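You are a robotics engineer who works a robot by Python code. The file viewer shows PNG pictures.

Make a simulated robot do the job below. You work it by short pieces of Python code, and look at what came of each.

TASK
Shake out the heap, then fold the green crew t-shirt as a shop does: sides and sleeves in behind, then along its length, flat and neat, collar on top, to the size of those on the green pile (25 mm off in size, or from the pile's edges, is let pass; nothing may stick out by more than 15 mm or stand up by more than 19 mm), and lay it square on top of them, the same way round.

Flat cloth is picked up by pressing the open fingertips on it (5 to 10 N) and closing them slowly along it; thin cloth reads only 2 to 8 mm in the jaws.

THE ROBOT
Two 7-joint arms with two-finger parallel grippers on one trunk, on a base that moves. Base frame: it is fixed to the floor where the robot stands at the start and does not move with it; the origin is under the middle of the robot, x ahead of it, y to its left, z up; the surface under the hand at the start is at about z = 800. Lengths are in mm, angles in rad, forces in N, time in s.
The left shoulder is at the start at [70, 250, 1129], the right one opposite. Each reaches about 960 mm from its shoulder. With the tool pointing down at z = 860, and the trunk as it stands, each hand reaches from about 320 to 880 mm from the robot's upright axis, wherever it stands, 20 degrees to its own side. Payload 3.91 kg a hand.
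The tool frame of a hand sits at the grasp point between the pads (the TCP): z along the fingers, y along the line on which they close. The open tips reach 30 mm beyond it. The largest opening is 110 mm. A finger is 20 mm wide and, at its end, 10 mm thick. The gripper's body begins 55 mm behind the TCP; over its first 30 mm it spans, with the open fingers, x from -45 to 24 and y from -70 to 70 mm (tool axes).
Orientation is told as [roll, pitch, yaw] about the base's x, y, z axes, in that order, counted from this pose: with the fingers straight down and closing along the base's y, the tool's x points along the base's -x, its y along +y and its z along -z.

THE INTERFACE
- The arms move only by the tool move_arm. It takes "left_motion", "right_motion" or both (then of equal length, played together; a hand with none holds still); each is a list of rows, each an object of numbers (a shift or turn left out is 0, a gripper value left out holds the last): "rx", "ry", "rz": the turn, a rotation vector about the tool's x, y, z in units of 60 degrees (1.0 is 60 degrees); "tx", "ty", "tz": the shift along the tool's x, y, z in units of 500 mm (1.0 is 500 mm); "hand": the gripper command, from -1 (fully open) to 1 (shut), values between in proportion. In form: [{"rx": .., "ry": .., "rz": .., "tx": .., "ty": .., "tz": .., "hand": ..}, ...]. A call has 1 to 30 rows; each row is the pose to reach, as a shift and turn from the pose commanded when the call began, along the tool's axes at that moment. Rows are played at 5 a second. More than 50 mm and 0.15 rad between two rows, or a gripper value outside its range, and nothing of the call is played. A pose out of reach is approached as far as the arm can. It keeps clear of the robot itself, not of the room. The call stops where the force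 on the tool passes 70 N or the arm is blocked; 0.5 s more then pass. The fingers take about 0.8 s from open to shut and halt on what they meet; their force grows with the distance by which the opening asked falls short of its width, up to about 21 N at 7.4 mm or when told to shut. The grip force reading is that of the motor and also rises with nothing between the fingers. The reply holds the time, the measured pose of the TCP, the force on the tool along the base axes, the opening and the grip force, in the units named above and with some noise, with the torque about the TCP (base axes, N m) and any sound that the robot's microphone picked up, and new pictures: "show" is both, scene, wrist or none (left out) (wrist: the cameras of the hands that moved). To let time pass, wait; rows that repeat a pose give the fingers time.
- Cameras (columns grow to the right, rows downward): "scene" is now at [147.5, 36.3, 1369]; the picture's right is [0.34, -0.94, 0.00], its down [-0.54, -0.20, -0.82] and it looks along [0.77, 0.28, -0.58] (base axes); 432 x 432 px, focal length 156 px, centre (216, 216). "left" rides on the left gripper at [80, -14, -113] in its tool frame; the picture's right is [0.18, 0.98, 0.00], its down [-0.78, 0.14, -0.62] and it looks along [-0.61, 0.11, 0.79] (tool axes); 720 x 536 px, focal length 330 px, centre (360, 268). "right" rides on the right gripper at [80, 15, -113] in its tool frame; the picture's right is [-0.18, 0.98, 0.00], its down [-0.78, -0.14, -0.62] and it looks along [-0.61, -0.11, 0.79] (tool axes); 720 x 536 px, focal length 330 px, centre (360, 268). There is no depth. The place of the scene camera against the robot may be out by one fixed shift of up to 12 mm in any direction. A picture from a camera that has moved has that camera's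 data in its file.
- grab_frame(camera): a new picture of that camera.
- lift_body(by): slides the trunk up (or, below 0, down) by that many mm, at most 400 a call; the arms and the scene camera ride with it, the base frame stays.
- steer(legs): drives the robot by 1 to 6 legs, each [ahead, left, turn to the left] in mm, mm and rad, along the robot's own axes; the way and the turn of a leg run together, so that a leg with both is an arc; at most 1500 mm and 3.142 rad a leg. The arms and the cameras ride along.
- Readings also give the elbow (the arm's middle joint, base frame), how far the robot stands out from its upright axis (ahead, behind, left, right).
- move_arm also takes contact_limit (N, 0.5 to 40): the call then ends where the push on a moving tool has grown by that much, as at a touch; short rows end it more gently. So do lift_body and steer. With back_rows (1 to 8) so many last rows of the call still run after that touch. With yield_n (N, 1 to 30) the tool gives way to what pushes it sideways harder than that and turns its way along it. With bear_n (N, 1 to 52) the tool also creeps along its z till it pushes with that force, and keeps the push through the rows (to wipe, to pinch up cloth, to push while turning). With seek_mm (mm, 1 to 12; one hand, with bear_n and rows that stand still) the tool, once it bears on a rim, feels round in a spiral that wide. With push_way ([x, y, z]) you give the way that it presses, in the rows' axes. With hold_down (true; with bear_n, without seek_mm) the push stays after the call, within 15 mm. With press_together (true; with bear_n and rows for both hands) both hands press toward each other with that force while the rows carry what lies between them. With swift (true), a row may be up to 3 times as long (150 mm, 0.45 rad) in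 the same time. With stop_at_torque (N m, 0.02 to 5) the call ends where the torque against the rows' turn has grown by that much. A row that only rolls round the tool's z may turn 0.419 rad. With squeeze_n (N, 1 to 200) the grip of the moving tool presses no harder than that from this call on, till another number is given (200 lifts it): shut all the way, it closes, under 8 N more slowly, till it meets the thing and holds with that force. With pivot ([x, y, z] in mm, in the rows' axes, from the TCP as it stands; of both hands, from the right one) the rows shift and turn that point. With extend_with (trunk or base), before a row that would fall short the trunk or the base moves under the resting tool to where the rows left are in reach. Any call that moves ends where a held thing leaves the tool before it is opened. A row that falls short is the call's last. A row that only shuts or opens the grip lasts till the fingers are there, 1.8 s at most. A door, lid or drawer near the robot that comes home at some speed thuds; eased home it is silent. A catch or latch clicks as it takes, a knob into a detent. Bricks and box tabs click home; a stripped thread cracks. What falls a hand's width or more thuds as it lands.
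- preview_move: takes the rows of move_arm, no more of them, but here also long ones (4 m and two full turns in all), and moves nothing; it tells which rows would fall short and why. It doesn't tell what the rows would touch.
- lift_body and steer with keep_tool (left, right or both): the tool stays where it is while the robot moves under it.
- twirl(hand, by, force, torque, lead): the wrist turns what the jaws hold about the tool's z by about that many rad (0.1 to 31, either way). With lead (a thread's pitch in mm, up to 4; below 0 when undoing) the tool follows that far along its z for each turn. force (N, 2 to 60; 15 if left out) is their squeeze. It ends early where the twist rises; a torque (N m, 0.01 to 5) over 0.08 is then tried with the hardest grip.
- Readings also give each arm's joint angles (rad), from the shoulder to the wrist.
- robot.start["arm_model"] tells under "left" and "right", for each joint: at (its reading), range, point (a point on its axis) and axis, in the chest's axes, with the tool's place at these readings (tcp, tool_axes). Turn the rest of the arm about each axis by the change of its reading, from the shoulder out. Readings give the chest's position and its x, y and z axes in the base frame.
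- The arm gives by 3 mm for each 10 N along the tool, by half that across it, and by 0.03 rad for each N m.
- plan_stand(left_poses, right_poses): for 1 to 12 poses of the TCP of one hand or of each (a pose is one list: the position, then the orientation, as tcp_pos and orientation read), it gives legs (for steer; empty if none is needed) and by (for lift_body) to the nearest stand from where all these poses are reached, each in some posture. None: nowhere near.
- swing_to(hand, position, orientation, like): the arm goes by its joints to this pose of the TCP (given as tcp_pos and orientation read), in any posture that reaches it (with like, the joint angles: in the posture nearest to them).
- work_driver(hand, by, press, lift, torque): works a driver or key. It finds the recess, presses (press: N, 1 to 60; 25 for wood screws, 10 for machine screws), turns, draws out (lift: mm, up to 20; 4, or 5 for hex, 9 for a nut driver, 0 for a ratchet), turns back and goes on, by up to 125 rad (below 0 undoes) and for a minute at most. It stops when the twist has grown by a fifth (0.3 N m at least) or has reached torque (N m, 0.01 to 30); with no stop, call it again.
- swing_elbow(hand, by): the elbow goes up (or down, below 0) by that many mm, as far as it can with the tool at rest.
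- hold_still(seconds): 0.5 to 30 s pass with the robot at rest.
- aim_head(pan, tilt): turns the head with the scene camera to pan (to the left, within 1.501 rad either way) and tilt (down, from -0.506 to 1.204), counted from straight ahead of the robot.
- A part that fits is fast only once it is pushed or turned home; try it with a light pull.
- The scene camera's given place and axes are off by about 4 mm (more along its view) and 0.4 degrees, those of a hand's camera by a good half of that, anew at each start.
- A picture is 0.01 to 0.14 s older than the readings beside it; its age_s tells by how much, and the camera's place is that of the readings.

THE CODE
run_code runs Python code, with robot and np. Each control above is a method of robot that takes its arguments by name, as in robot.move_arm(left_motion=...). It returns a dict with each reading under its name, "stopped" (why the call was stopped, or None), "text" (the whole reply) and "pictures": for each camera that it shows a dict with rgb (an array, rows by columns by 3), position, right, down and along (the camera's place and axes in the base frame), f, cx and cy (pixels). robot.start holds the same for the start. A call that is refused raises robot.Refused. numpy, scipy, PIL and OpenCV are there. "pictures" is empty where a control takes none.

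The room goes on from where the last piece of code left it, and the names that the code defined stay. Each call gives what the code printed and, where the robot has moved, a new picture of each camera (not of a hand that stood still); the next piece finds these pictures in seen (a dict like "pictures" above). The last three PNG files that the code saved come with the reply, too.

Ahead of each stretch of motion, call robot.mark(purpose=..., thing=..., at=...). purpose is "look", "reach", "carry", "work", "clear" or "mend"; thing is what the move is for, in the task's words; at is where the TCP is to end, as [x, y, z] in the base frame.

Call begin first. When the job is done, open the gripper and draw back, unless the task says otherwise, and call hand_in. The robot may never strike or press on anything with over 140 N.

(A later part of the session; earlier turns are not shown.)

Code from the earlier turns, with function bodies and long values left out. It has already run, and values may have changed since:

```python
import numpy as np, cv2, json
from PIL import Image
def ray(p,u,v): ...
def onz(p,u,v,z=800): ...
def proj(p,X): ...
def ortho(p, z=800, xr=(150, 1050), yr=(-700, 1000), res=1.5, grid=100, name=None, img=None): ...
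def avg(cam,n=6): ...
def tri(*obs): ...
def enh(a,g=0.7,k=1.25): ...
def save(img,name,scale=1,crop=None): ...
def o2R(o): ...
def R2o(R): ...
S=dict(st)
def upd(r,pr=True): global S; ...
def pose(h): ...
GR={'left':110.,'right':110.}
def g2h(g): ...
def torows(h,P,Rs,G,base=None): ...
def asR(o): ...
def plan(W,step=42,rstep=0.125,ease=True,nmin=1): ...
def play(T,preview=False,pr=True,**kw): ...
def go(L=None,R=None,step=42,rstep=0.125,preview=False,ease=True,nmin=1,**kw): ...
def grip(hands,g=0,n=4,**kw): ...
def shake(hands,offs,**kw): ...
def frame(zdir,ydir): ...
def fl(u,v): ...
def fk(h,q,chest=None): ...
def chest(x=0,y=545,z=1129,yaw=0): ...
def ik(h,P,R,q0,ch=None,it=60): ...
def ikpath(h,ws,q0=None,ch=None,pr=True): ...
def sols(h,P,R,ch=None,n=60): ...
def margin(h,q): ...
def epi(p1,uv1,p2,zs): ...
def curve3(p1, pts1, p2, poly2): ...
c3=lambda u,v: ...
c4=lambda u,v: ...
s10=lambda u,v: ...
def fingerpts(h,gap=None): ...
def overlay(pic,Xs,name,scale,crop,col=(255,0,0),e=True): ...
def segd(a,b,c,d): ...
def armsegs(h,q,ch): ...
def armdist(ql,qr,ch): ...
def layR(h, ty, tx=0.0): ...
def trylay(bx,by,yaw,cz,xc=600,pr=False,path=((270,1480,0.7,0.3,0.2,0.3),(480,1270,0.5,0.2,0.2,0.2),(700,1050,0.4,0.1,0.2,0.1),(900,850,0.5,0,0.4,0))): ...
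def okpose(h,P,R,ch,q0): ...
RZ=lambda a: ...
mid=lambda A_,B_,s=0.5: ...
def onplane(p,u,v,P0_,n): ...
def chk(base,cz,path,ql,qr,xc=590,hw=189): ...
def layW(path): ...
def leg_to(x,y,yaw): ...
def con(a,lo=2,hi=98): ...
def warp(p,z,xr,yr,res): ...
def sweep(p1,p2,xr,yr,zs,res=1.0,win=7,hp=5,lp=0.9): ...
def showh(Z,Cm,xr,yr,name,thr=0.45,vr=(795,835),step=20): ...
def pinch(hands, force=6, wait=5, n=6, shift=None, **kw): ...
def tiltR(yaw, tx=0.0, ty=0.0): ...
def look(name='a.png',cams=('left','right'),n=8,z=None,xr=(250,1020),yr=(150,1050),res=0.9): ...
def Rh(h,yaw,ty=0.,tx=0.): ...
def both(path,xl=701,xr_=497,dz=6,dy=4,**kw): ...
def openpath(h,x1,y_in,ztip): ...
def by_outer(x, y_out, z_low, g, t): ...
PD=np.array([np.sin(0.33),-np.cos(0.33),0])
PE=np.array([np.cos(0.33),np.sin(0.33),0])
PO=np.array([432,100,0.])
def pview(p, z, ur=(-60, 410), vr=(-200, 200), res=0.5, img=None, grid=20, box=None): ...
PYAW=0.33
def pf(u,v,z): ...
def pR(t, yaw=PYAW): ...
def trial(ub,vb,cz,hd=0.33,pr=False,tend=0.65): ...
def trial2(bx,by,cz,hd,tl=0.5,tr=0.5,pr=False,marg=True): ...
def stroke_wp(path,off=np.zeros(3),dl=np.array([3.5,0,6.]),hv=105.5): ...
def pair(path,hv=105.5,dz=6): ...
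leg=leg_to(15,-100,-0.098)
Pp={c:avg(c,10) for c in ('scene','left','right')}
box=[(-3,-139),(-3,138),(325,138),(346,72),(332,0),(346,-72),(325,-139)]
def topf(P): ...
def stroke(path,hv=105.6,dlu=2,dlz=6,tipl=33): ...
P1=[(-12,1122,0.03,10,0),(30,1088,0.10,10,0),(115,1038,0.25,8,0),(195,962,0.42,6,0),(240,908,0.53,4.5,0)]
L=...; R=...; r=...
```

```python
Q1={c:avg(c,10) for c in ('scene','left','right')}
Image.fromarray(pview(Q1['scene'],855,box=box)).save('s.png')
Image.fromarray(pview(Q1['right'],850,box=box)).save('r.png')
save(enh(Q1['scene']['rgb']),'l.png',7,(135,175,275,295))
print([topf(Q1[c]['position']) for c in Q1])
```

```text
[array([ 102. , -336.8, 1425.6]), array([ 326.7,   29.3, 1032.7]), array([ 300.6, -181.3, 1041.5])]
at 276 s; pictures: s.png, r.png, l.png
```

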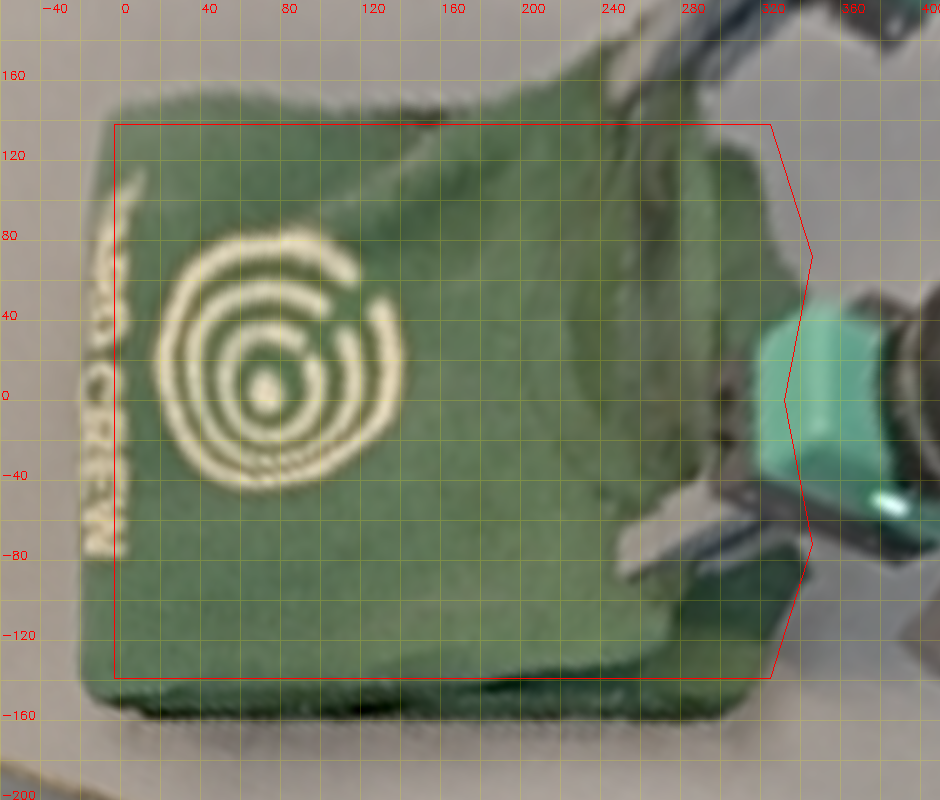

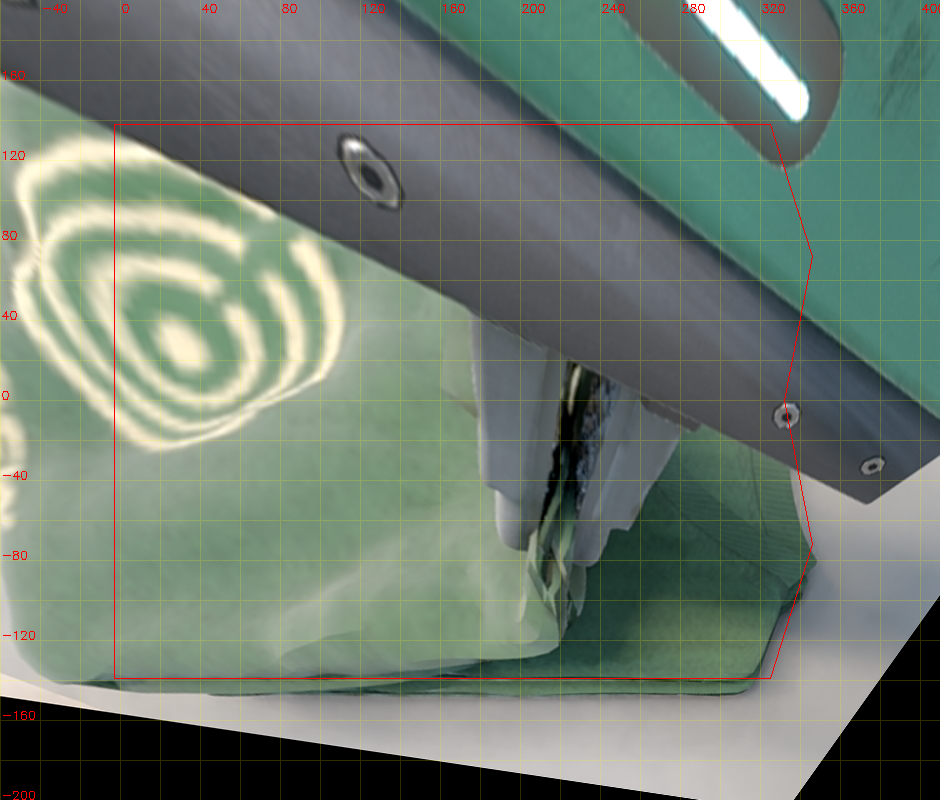

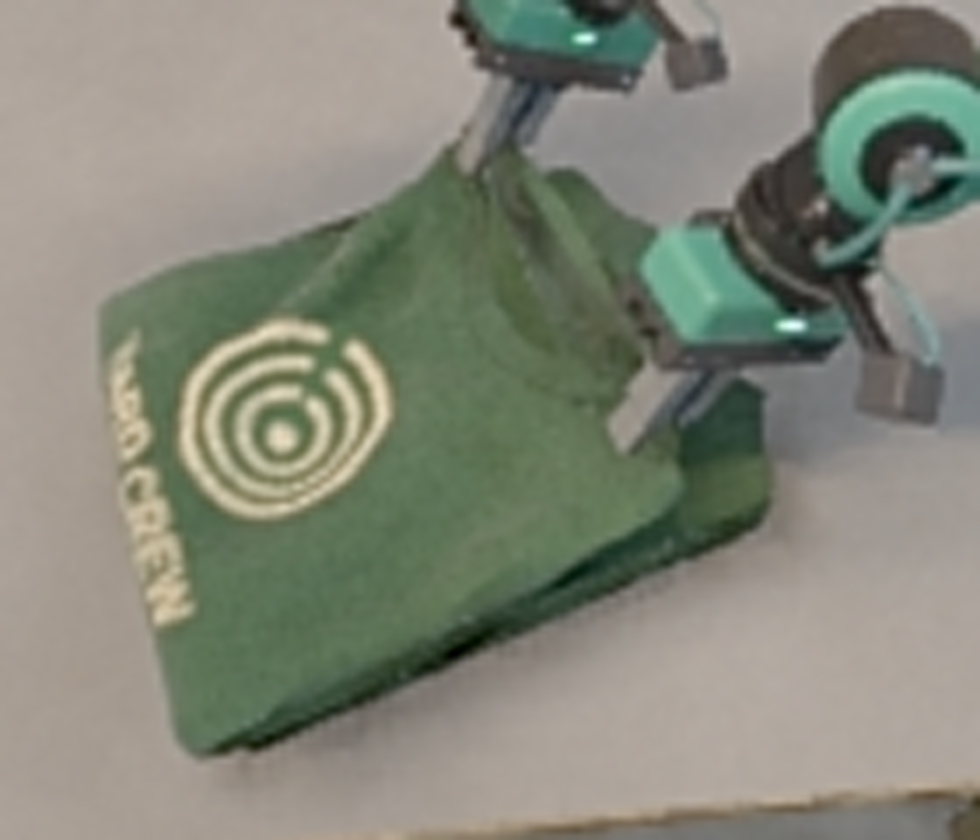

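```python
L,R=stroke([(266,880,0.59,4,0),(287,863,0.63,4,0)])
robot.mark(purpose='carry',thing='folded green crew t-shirt onto the green pile',at=[float(x) for x in R[-1][0].round()])
r=go(L=L,R=R,step=14)
Q2={c:avg(c,10) for c in ('scene','left','right')}
Image.fromarray(pview(Q2['scene'],858,box=box)).save('s.png')
Image.fromarray(pview(Q2['right'],850,box=box)).save('r.png')
save(enh(Q2['scene']['rgb']),'l.png',7,(135,175,275,295))
print([topf(Q2[c]['position']) for c in Q2])
```

```text
t 278.3 stopped: None
  left [635.8, -155.9, 896.3] [0.635, 0.002, 0.333] F [-0.8, 0.7, 0.7] gap 7.3 gf 17.2 q [1.475, -0.14, -1.946, 0.857, 1.644, -1.861, 1.417] elb [486.0, 39.1, 1171.0]
  right [435.5, -223.0, 889.3] [0.635, 0.002, 0.327] F [-0.3, 1.0, 0.2] gap 7.8 gf 14.9 q [1.143, 0.817, -1.532, 2.014, -1.449, 1.03, -2.522] elb [289.9, -648.9, 1097.0]
  base [10.5, -88.4, -0.102] chest [15.5, -93.3, 1215.3] []
[array([ 102.3, -337.3, 1425.6]), array([386.9,  29.8, 979.3]), array([ 361.9, -182.2,  990.1])]
at 280 s; pictures: scene, right, left, s.png, r.png, l.png
```

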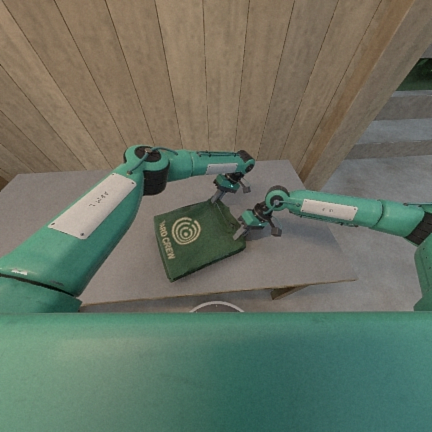

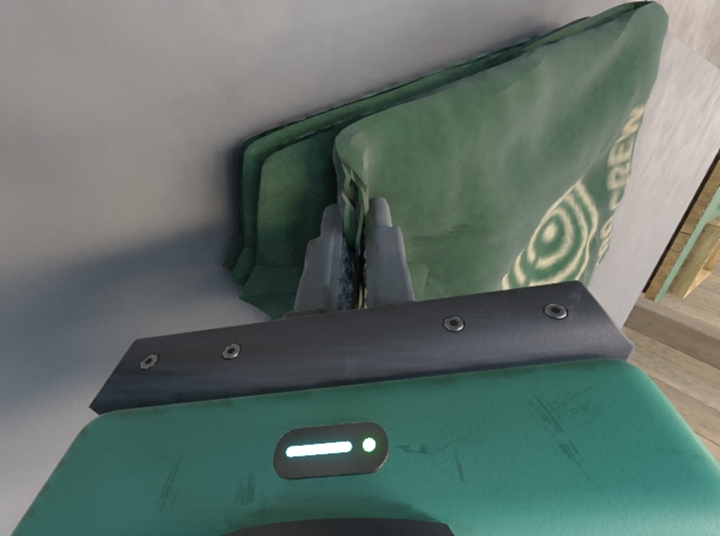

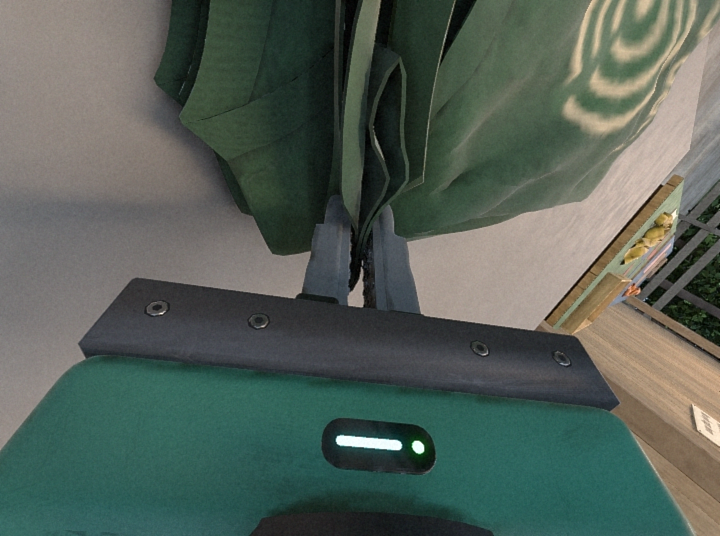

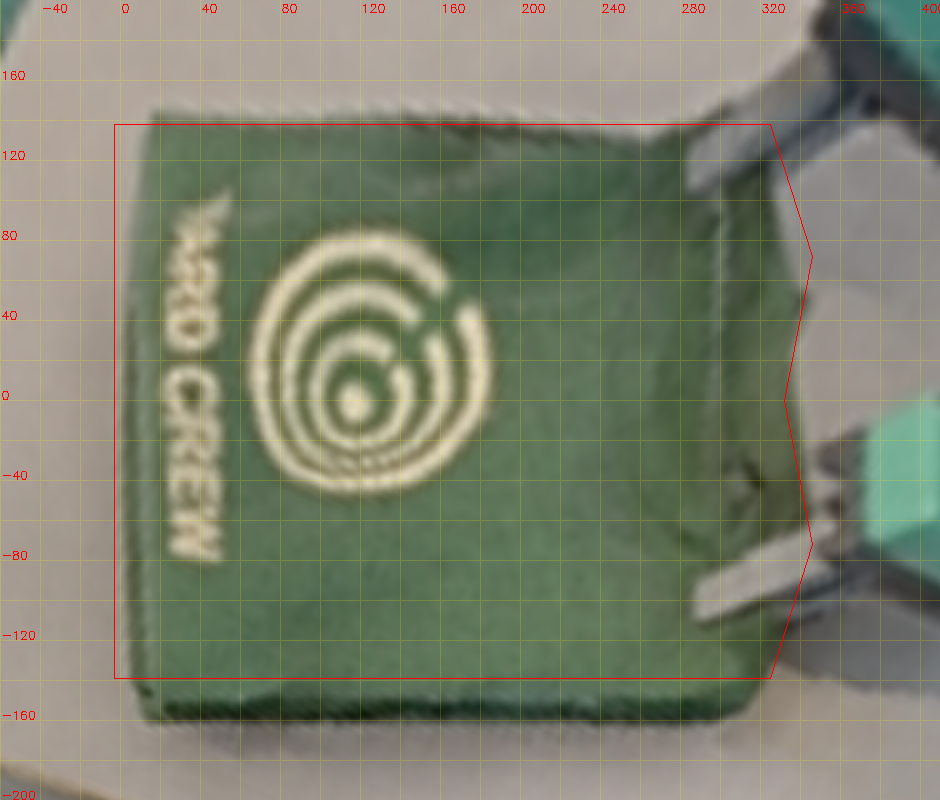

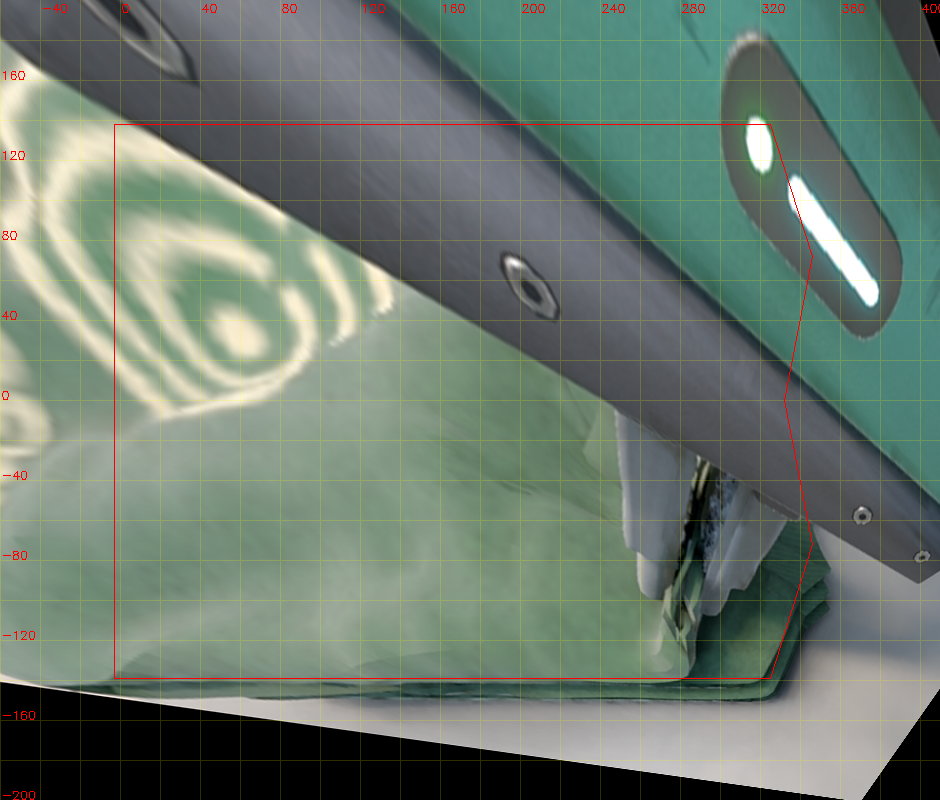

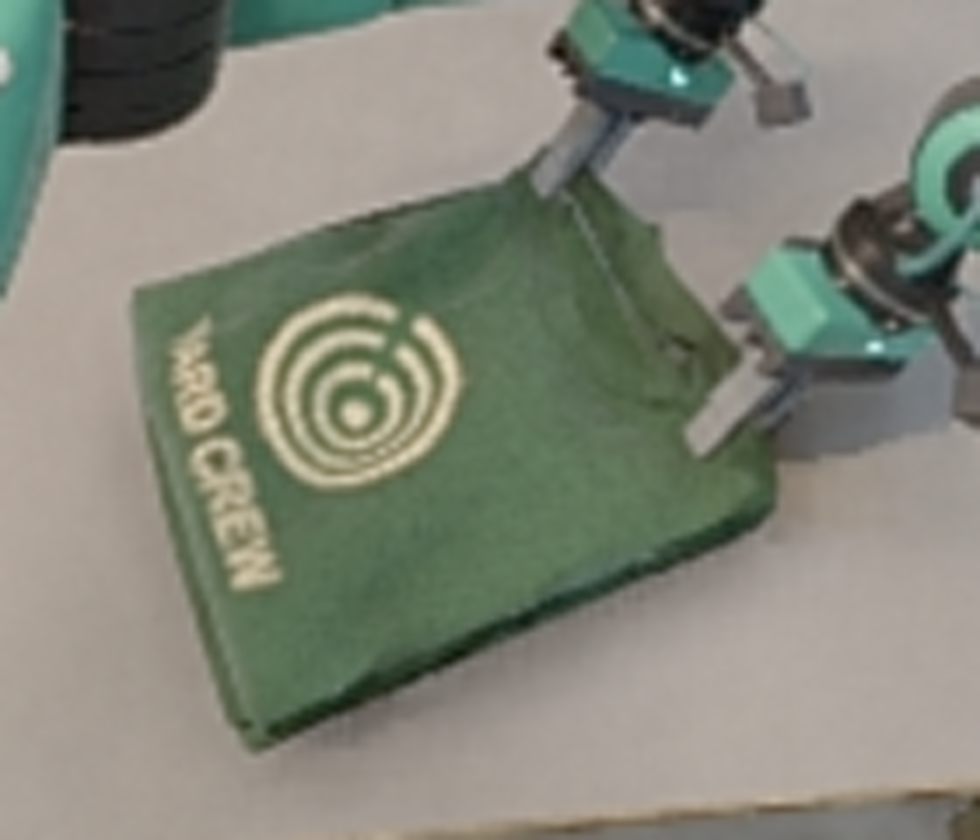

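```python
Pa=[(289,864,0.63,4,30)]
Pb=[(325,862,0.60,4,32),(362,858,0.50,4,32),(385,885,0.38,4,32),(375,960,0.25,4,32)]
L,R=stroke(Pa+Pb); r=go(L=L,R=R,step=18,preview=True)
if 'every row' in r['text']:
    robot.mark(purpose='clear',thing='folded green crew t-shirt',at=[float(x) for x in R[-1][0].round()])
    L,R=stroke(Pa); Ta=plan({'left':L,'right':R},nmin=3)
    L,R=stroke(Pb); g0=dict(GR); GR['left']=GR['right']=30
    Tb=plan({'left':L,'right':R},step=18); GR.update(g0)
    T={h:tuple(np.concatenate([Ta[h][i],Tb[h][i]]) for i in range(3)) for h in Ta}
    r=play(T)
```

```text
12 rows; every row is in reach
t 284.0 stopped: None
  left [660.2, -229.2, 997.6] [0.246, 0.004, 0.325] F [0.1, 0.0, 0.3] gap 30.4 gf 0.1 q [1.621, -0.106, -1.773, 0.93, 1.705, -1.677, 1.442] elb [492.0, 50.8, 1231.9]
  right [459.8, -295.4, 993.0] [0.249, -0.002, 0.332] F [-0.3, 0.3, 0.0] gap 32.8 gf 0.0 q [1.442, 0.873, -1.522, 2.11, -1.499, 1.391, -2.351] elb [297.0, -664.7, 1182.0]
  base [10.5, -88.5, -0.102] chest [15.7, -93.8, 1215.3] []
at 284 s; pictures: scene, right, left
```

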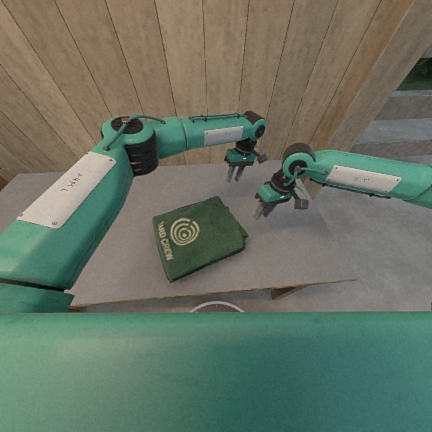

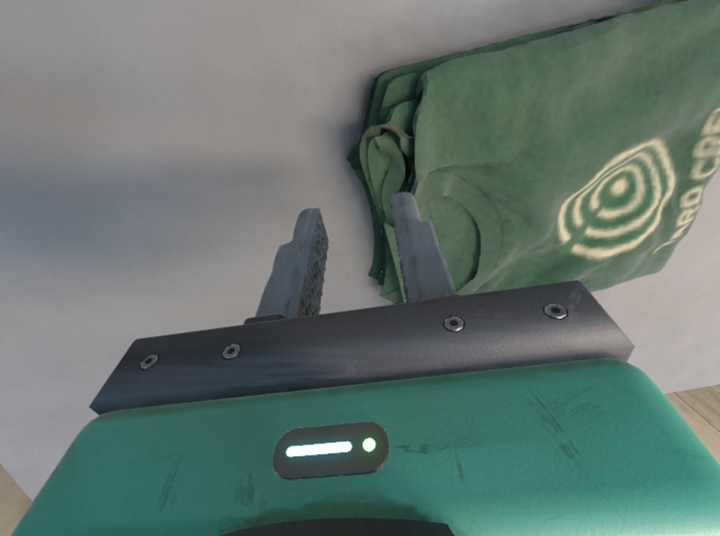

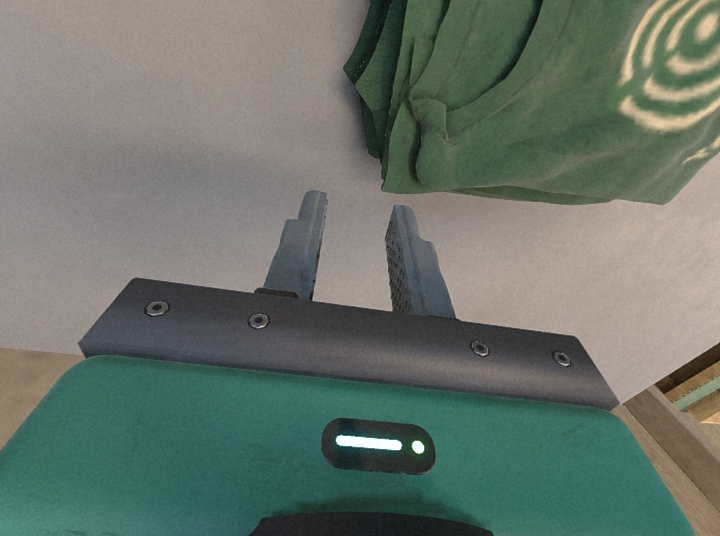

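```python
Q3={c:avg(c,12) for c in ('scene','left','right')}
Image.fromarray(pview(Q3['scene'],858,box=box)).save('s.png')
save(con(Q3['right']['rgb']) if False else enh(Q3['right']['rgb']),'r.png',3.5,(320,30,600,320))
save(enh(Q3['left']['rgb']),'l.png',3.5,(320,0,620,220))
print([topf(Q3[c]['position']) for c in Q3])
```

```text
[array([ 103. , -337.3, 1425.6]), array([ 426.1,   29.1, 1104.1]), array([ 397.3, -182.8, 1106.6])]
at 284 s; pictures: s.png, r.png, l.png
```

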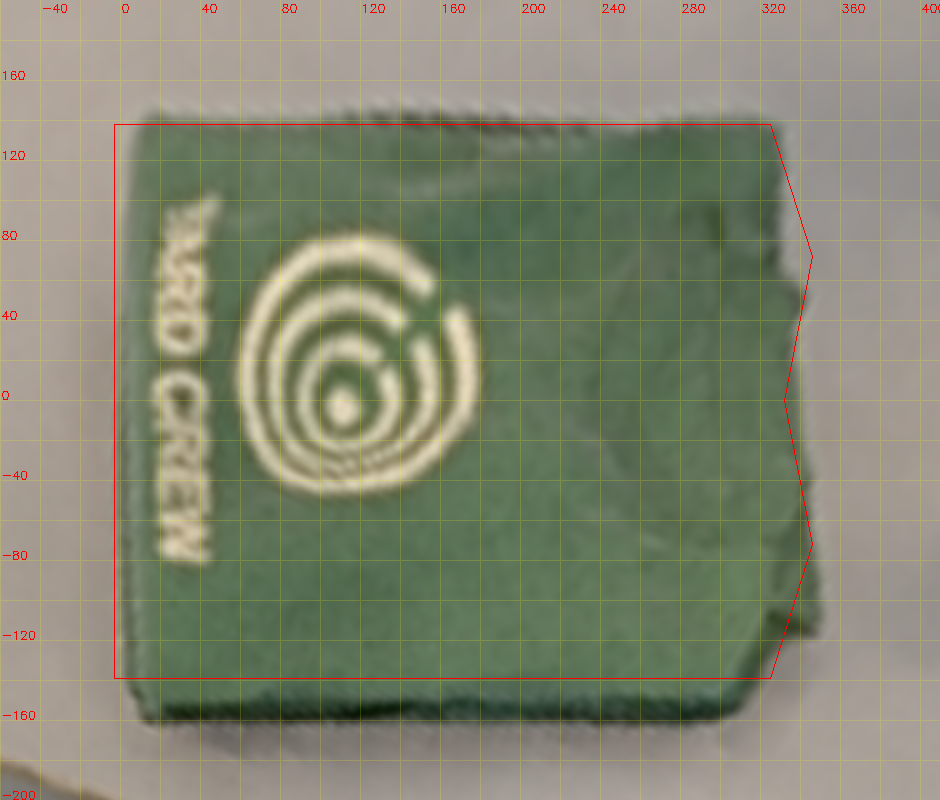

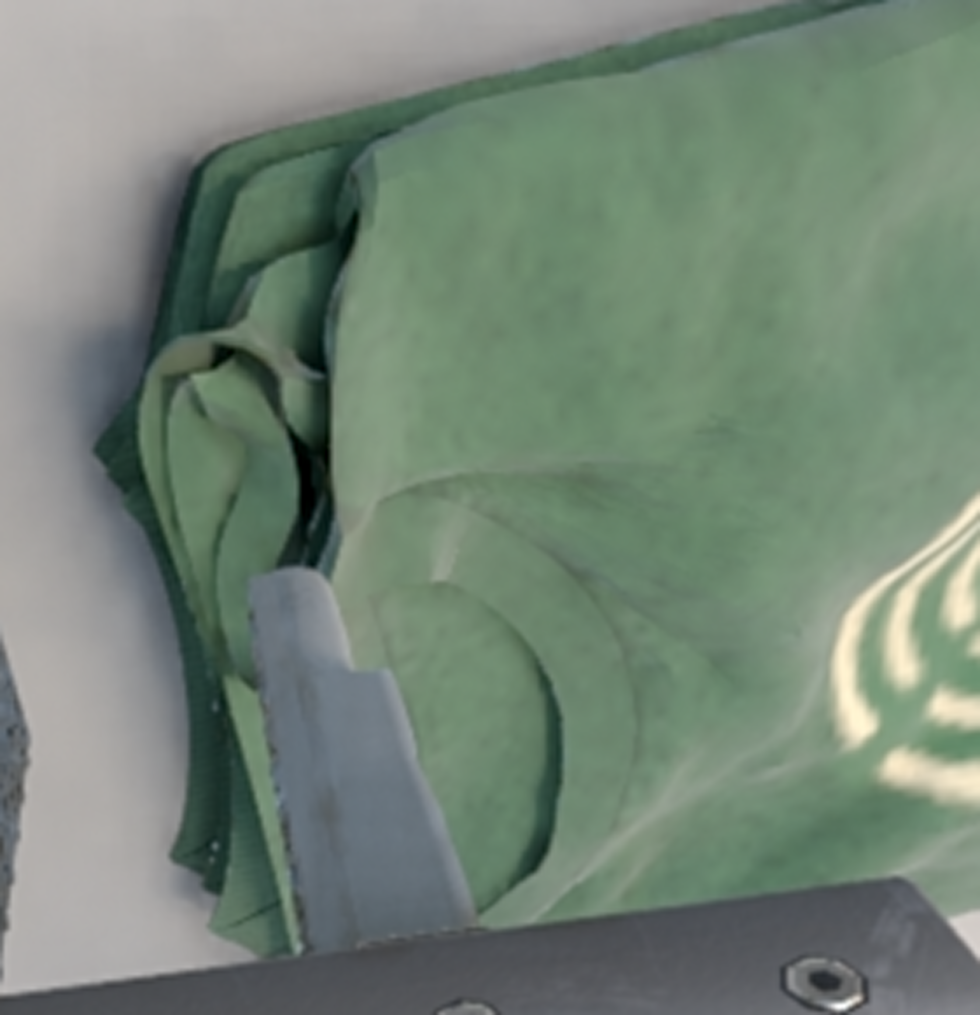

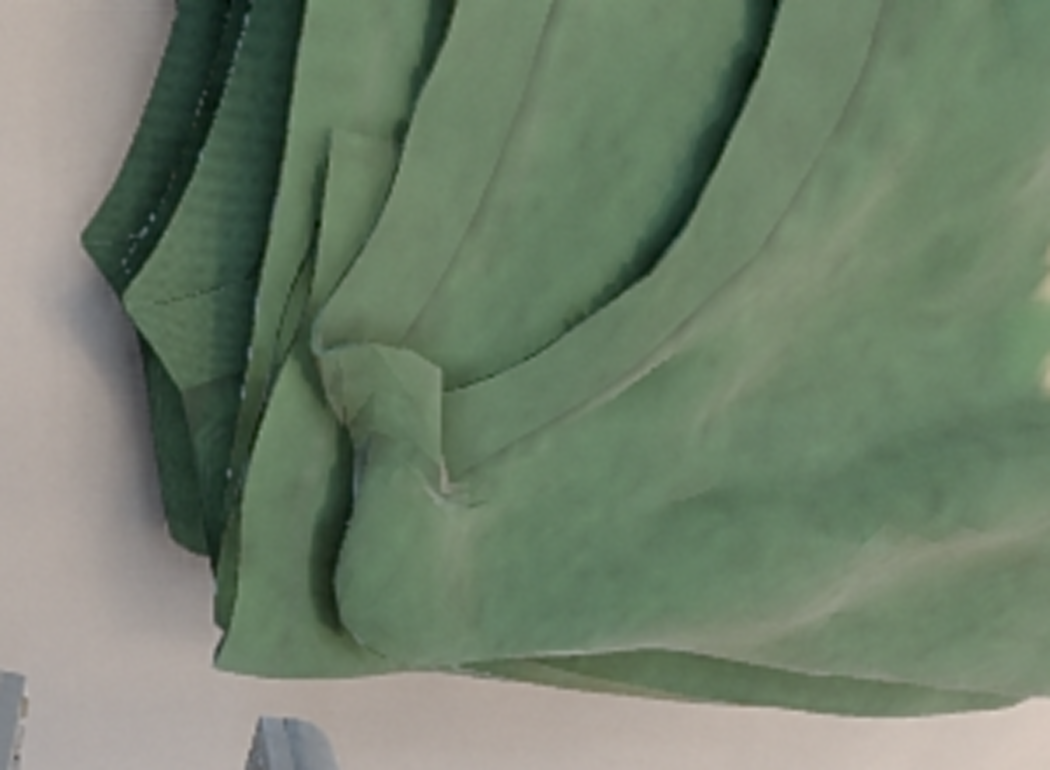

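```python
def pwarp(p,z,ur,vr,res):
    us=np.arange(ur[0],ur[1],res); vs=np.arange(vr[1],vr[0],-res); V_,U_=np.meshgrid(vs,us,indexing='ij')
    P=PO+U_[...,None]*PD+V_[...,None]*PE+np.array([0,0,z]); uv=proj(p,P).astype(np.float32)
    g=np.log(np.asarray(p['rgb'],np.float32).mean(2)+5)
    ok=(uv[...,0]>1)&(uv[...,0]<g.shape[1]-1)&(uv[...,1]>1)&(uv[...,1]<g.shape[0]-1)
    if 'mask' in p: ok&=cv2.remap(p['mask'].astype(np.uint8),uv[...,0]-0.5,uv[...,1]-0.5,cv2.INTER_NEAREST)>0
    return cv2.remap(g,uv[...,0]-0.5,uv[...,1]-0.5,cv2.INTER_LINEAR,borderMode=cv2.BORDER_REPLICATE),ok
def psweep(pairs,zs,ur=(-30,380),vr=(-170,170),res=1.0,win=7,hp=5,lp=0.9):
    C=[]
    f=lambda i:np.clip(cv2.GaussianBlur(i,(0,0),lp/res)-cv2.GaussianBlur(i,(0,0),hp/res),-0.03,0.03); G_=lambda i:cv2.GaussianBlur(i,(0,0),win/res)
    for z in zs:
        W={}; cs=0; ns=0
        for pr_ in pairs:
            for p in pr_:
                if id(p) not in W: a,o=pwarp(p,z,ur,vr,res); W[id(p)]=(f(a),o)
            (a,oa),(b,ob)=W[id(pr_[0])],W[id(pr_[1])]; ok=oa&ob
            cs=cs+np.where(ok,G_(a*b)/np.sqrt(G_(a*a)*G_(b*b)+1e-14),0); ns=ns+ok
        C.append(np.where(ns>0,cs/np.maximum(ns,1),-1))
    C=np.array(C); return np.array(zs)[C.argmax(0)],C.max(0)
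def pshow(Z,Cm,name,ur=(-30,380),vr=(-170,170),thr=0.45,zr=(835,890),step=20):
    res=(ur[1]-ur[0])/Z.shape[1]; sc=1000/Z.shape[1]
    im=cv2.applyColorMap(np.clip((Z-zr[0])/(zr[1]-zr[0])*255,0,255).astype(np.uint8),cv2.COLORMAP_TURBO)[...,::-1].copy(); im[Cm<thr]=128
    im=cv2.resize(im,None,fx=sc,fy=sc,interpolation=cv2.INTER_NEAREST)
    for v in range(int(np.ceil(vr[0]/step))*step+step,vr[1],step):
        r=int((vr[1]-v)/res); cv2.putText(im,str(v),(0,int(r*sc)+4),0,0.45,(255,255,255),1)
        for u in range(int(np.ceil(ur[0]/step))*step+step,ur[1],step):
            c=int((u-ur[0])/res)
            if Cm[r,c]>thr: cv2.putText(im,'%d'%round(Z[r,c]-800),(int(c*sc)-10,int(r*sc)+5),0,0.5,(0,0,0),2)
    for u in range(int(np.ceil(ur[0]/step))*step+step,ur[1],step): cv2.putText(im,str(u),(int((u-ur[0])/res*sc)-14,12),0,0.42,(255,255,255),1)
    Image.fromarray(im).save(name)
zs=np.arange(825,900,1.5)
Z,Cm=psweep([(Q3['right'],Q3['left'])],zs); pshow(Z,Cm,'a.png')
Z2,Cm2=psweep([(Q3['right'],Q3['scene'])],zs,lp=3,hp=12,win=12); pshow(Z2,Cm2,'b.png',thr=0.6)
a=pview(Q3['right'],860,box=box); b=pview(Q3['left'],860,box=box)
Image.fromarray(np.vstack([b[:400],a[100:]])).save('c.png')
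```

```text
at 284 s; pictures: a.png, b.png, c.png
```

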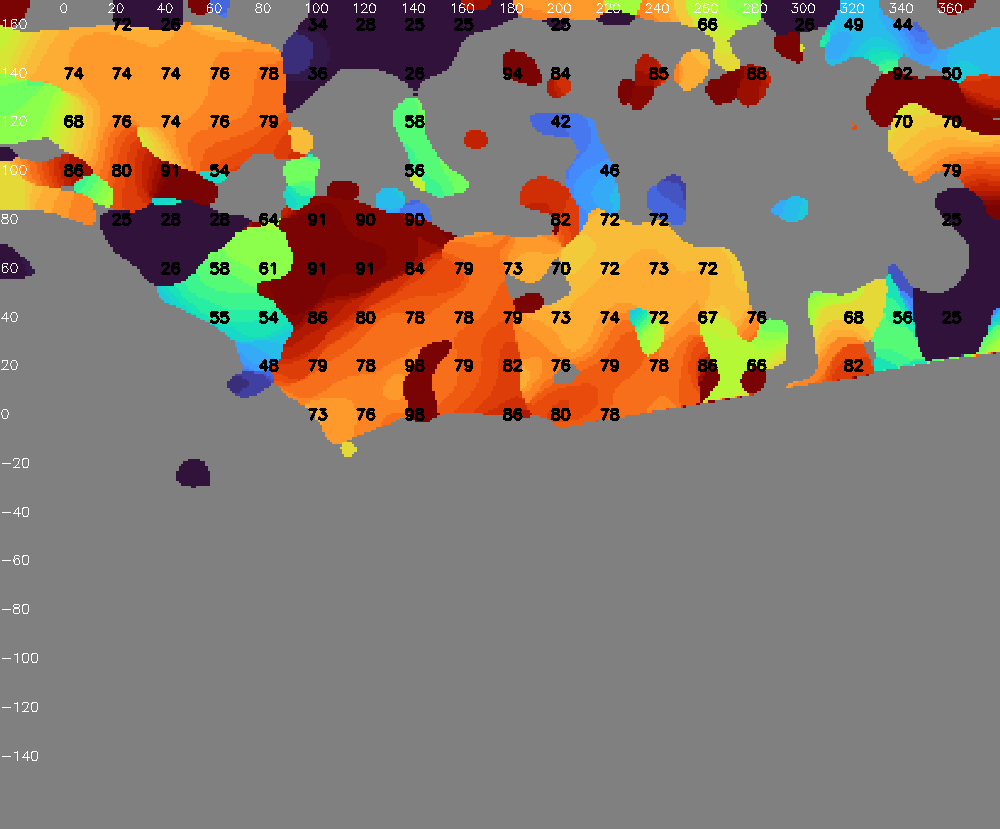

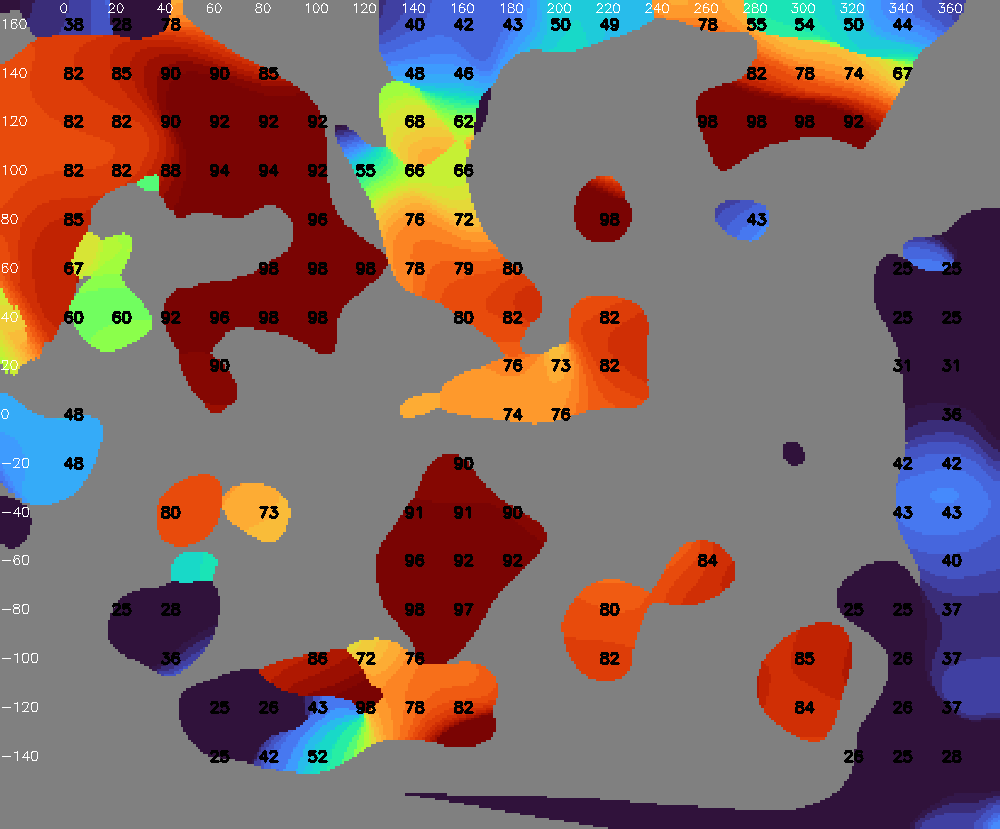

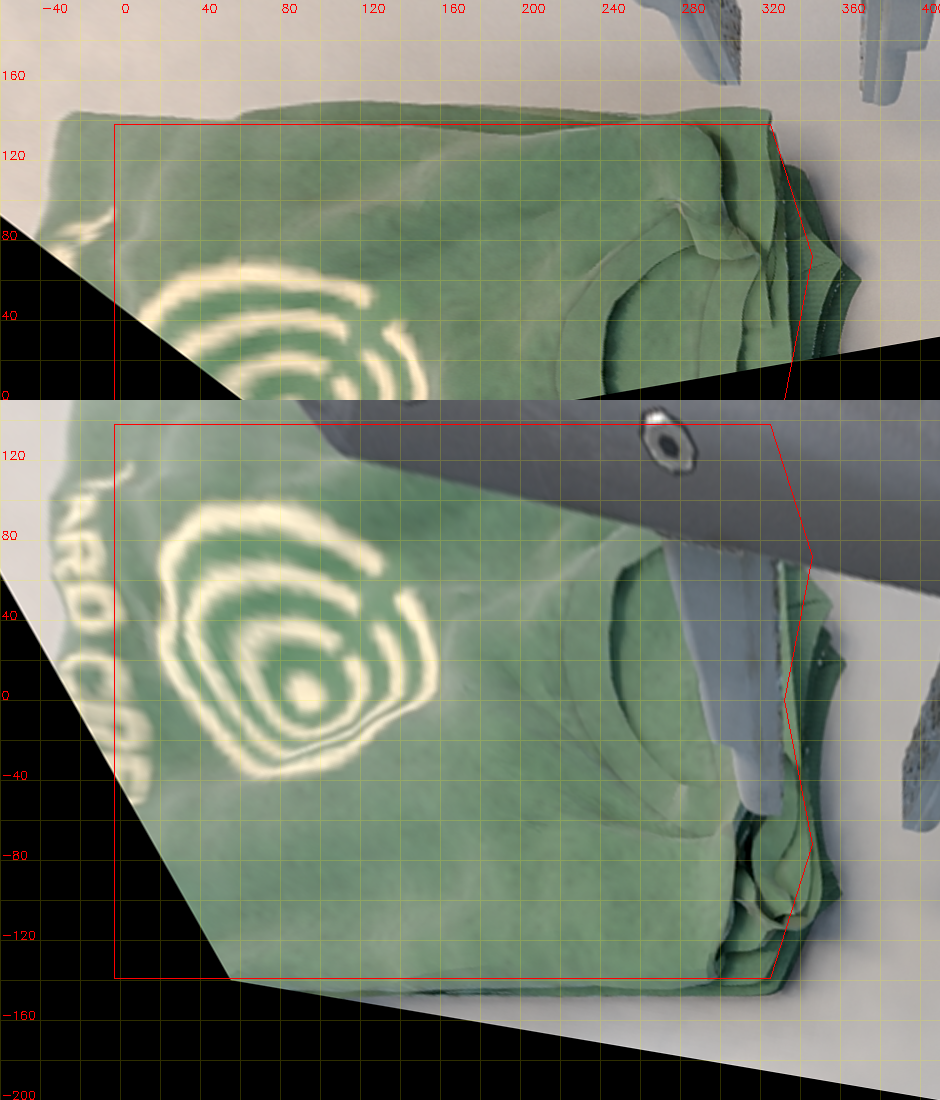

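```python
L,R=stroke([(320,975,0.12,4,10)],hv=100); L2,R2=stroke([(262,965,0.0,4,0)],hv=100)
robot.mark(purpose='reach',thing='shoulders of the folded t-shirt',at=[float(x) for x in R2[-1][0].round()])
r=go(L=L,R=R,step=30); Q4={c:avg(c,10) for c in ('left','right')}
r=go(L=L2,R=R2,step=30); Q5={c:avg(c,10) for c in ('left','right')}
Z,Cm=psweep([(Q4['right'],Q5['right']),(Q4['left'],Q5['left'])],zs); pshow(Z,Cm,'a.png')
Image.fromarray(pview(Q5['right'],872,box=box,img=con(Q5['right']['rgb']))).save('b.png')
Image.fromarray(pview(Q4['right'],865,ur=(240,380),vr=(-160,0),res=0.16,box=box,img=con(Q4['right']['rgb']))).save('c.png')
```

```text
t 285.4 stopped: None
  left [635.7, -174.8, 1014.4] [0.122, -0.007, 0.33] F [0.0, -0.1, 0.3] gap 10.4 gf 0.0 q [1.669, 0.136, -1.749, 1.311, 1.7, -1.557, 1.583] elb [503.2, 147.0, 1252.0]
  right [445.4, -237.1, 1007.0] [0.12, -0.002, 0.333] F [-0.9, -0.4, 0.0] gap 9.6 gf 0.0 q [1.503, 0.688, -1.55, 2.15, -1.571, 1.477, -2.112] elb [352.0, -615.1, 1195.0]
  base [10.5, -88.5, -0.102] chest [15.6, -92.9, 1216.6] []
t 287.3 stopped: None
  left [616.1, -116.1, 1003.1] [0.0, 0.003, 0.335] F [0.1, -0.4, 0.2] gap 0.0 gf 16.6 q [1.658, 0.353, -1.74, 1.571, 1.653, -1.429, 1.637] elb [495.0, 232.8, 1246.0]
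  right [426.8, -179.4, 998.2] [-0.001, 0.004, 0.325] F [-0.2, -0.3, 0.6] gap 0.0 gf 16.4 q [1.524, 0.478, -1.599, 2.145, -1.634, 1.555, -1.897] elb [402.0, -547.9, 1198.1]
  base [10.5, -88.5, -0.102] chest [15.7, -92.2, 1215.7] []
at 287 s; pictures: scene, right, left, a.png, b.png, c.png
```

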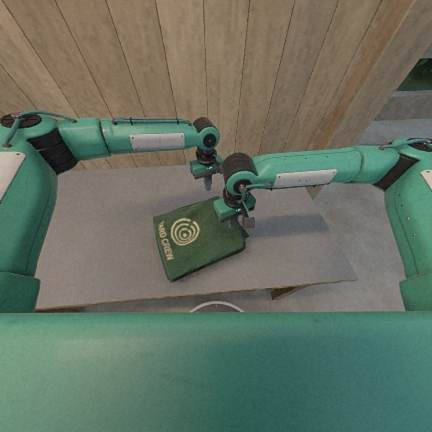

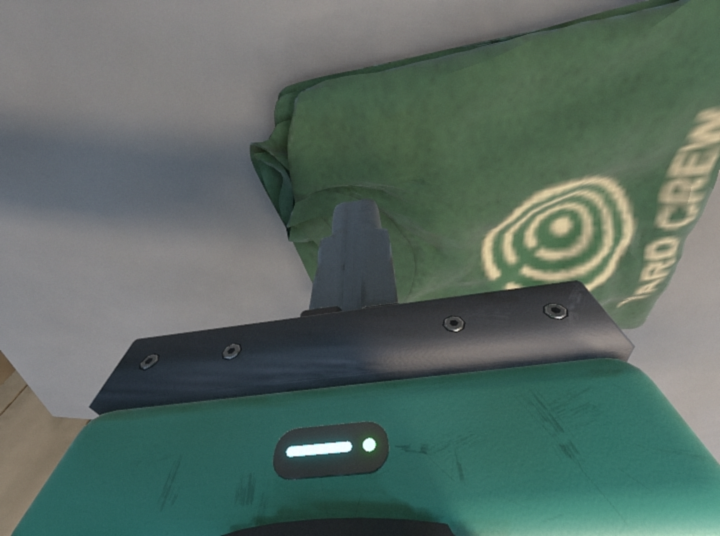

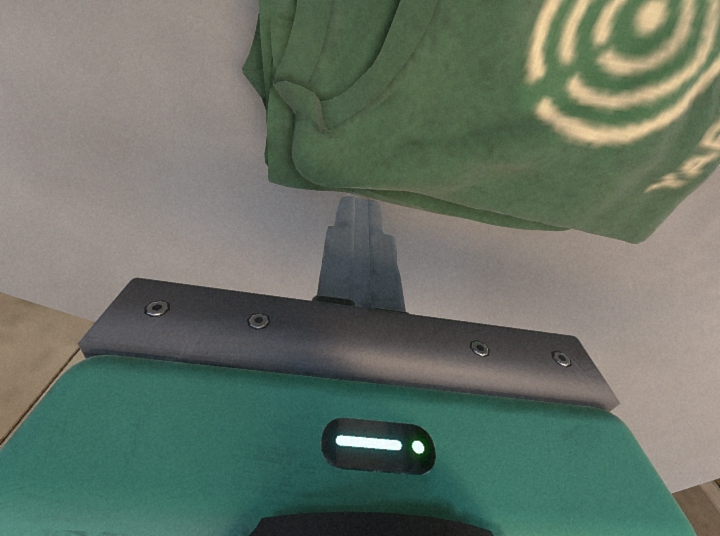

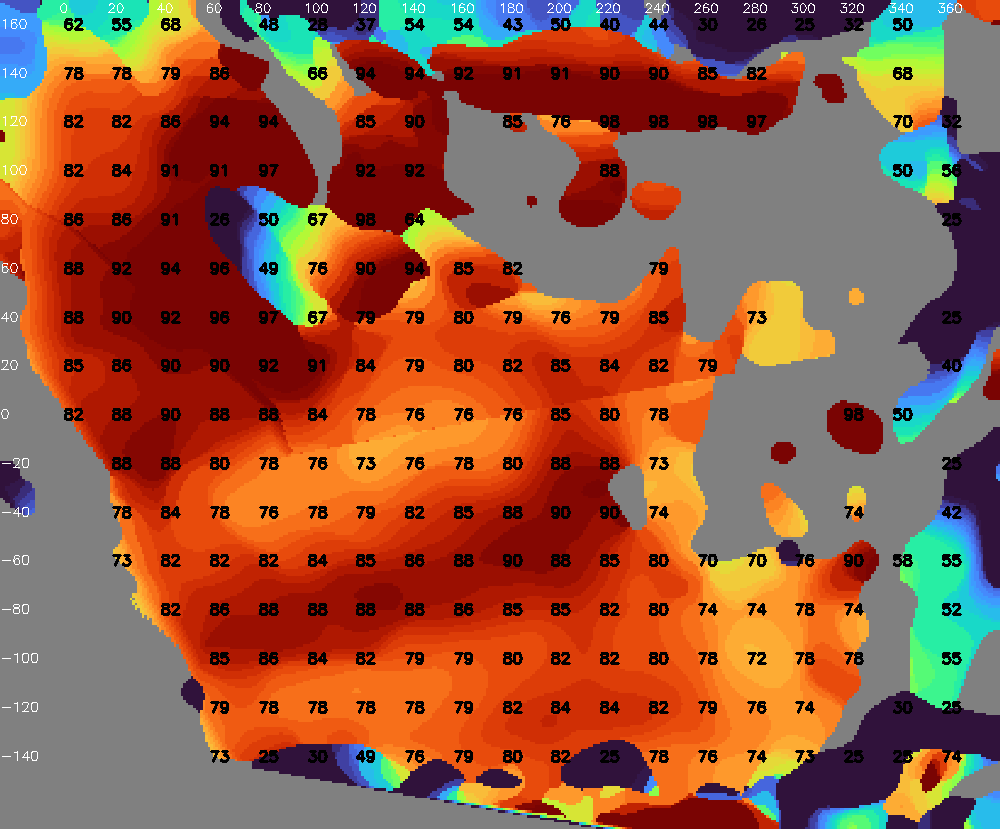

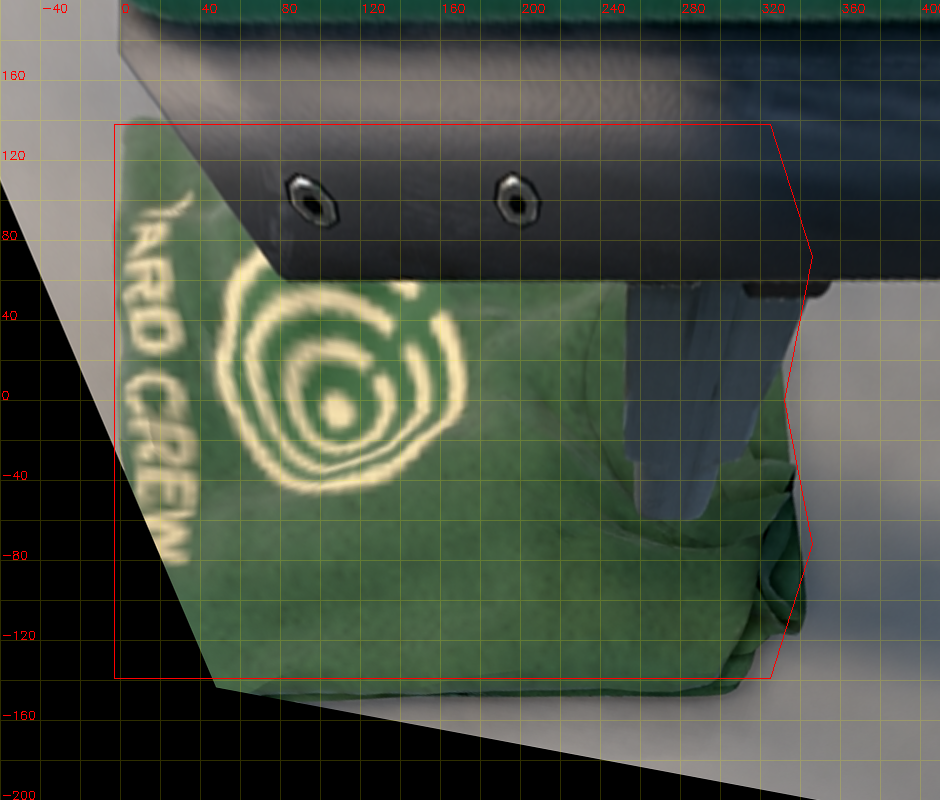

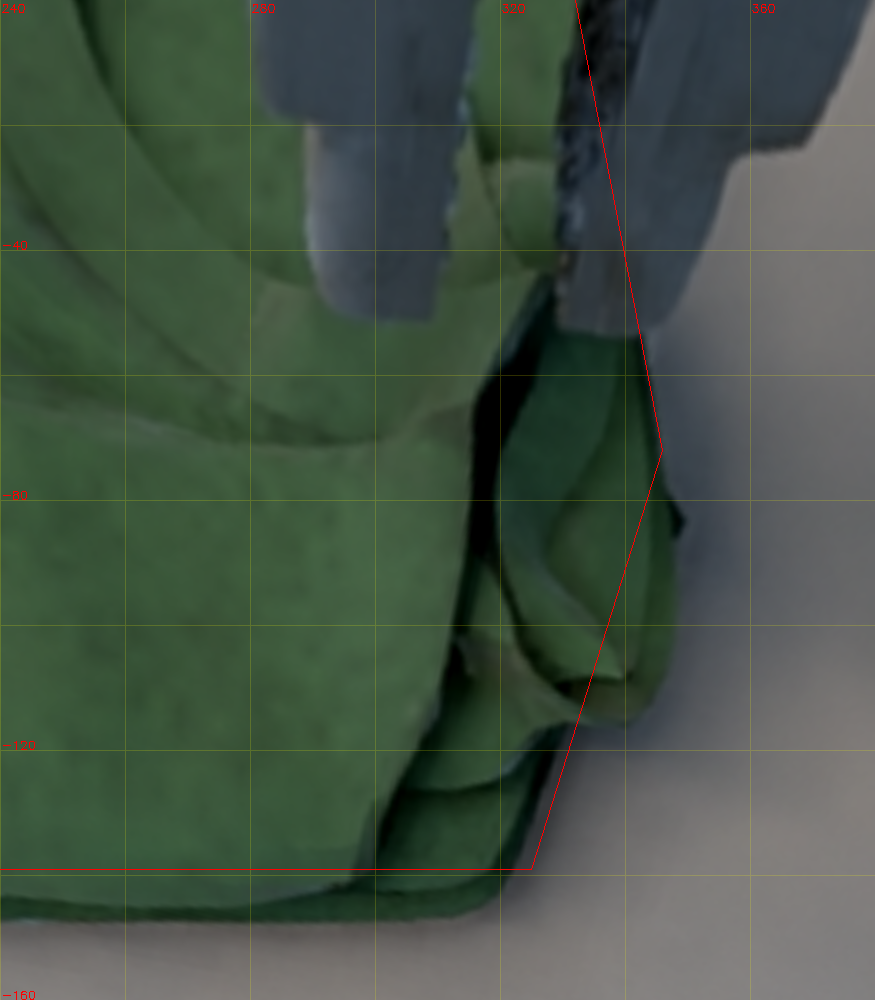

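```python
Zt,Ct=psweep([(Q4['right'],Q5['right'])],np.arange(780,850,1.),ur=(360,440),vr=(-140,-20),win=14,hp=12,lp=2); print('table by stereo',np.median(Zt[Ct>0.5]),(Ct>0.5).mean())
def tips(h,path,tipl=33,yaw=PYAW):
    dz=6 if h=='left' else 0; du=2 if h=='left' else 0
    return [(pf(u+du+tipl*np.sin(t),v,z+dz+tipl*np.cos(t)),pR(t,yaw),g) for u,v,z,t,g in path]
L=tips('left',[(266,109,890,0,0),(268,109,856,0,0)]); R=tips('right',[(269,-106,890,0,0),(271,-106,856,0,0)])
robot.mark(purpose='work',thing='smooth the top half of the folded t-shirt',at=[float(x) for x in pf(297,-106,889).round()])
r=go(L=L,R=R,step=20)
```

```text
table by stereo 821.0 0.9414583333333333
t 289.2 stopped: None
  left [622.4, -120.8, 895.6] [-0.002, 0.0, 0.328] F [0.2, 0.1, 1.0] gap 0.0 gf 16.6 q [1.51, 0.311, -1.819, 1.487, 1.531, -1.299, 1.614] elb [498.8, 216.0, 1187.9]
  right [419.7, -191.1, 889.6] [-0.004, -0.004, 0.334] F [-0.9, -0.2, 1.0] gap 0.0 gf 16.5 q [1.37, 0.501, -1.756, 2.114, -1.878, 1.429, -1.92] elb [389.8, -554.9, 1140.9]
  base [10.5, -88.4, -0.102] chest [15.5, -92.0, 1216.0] []
at 289 s; pictures: scene, right, left
```

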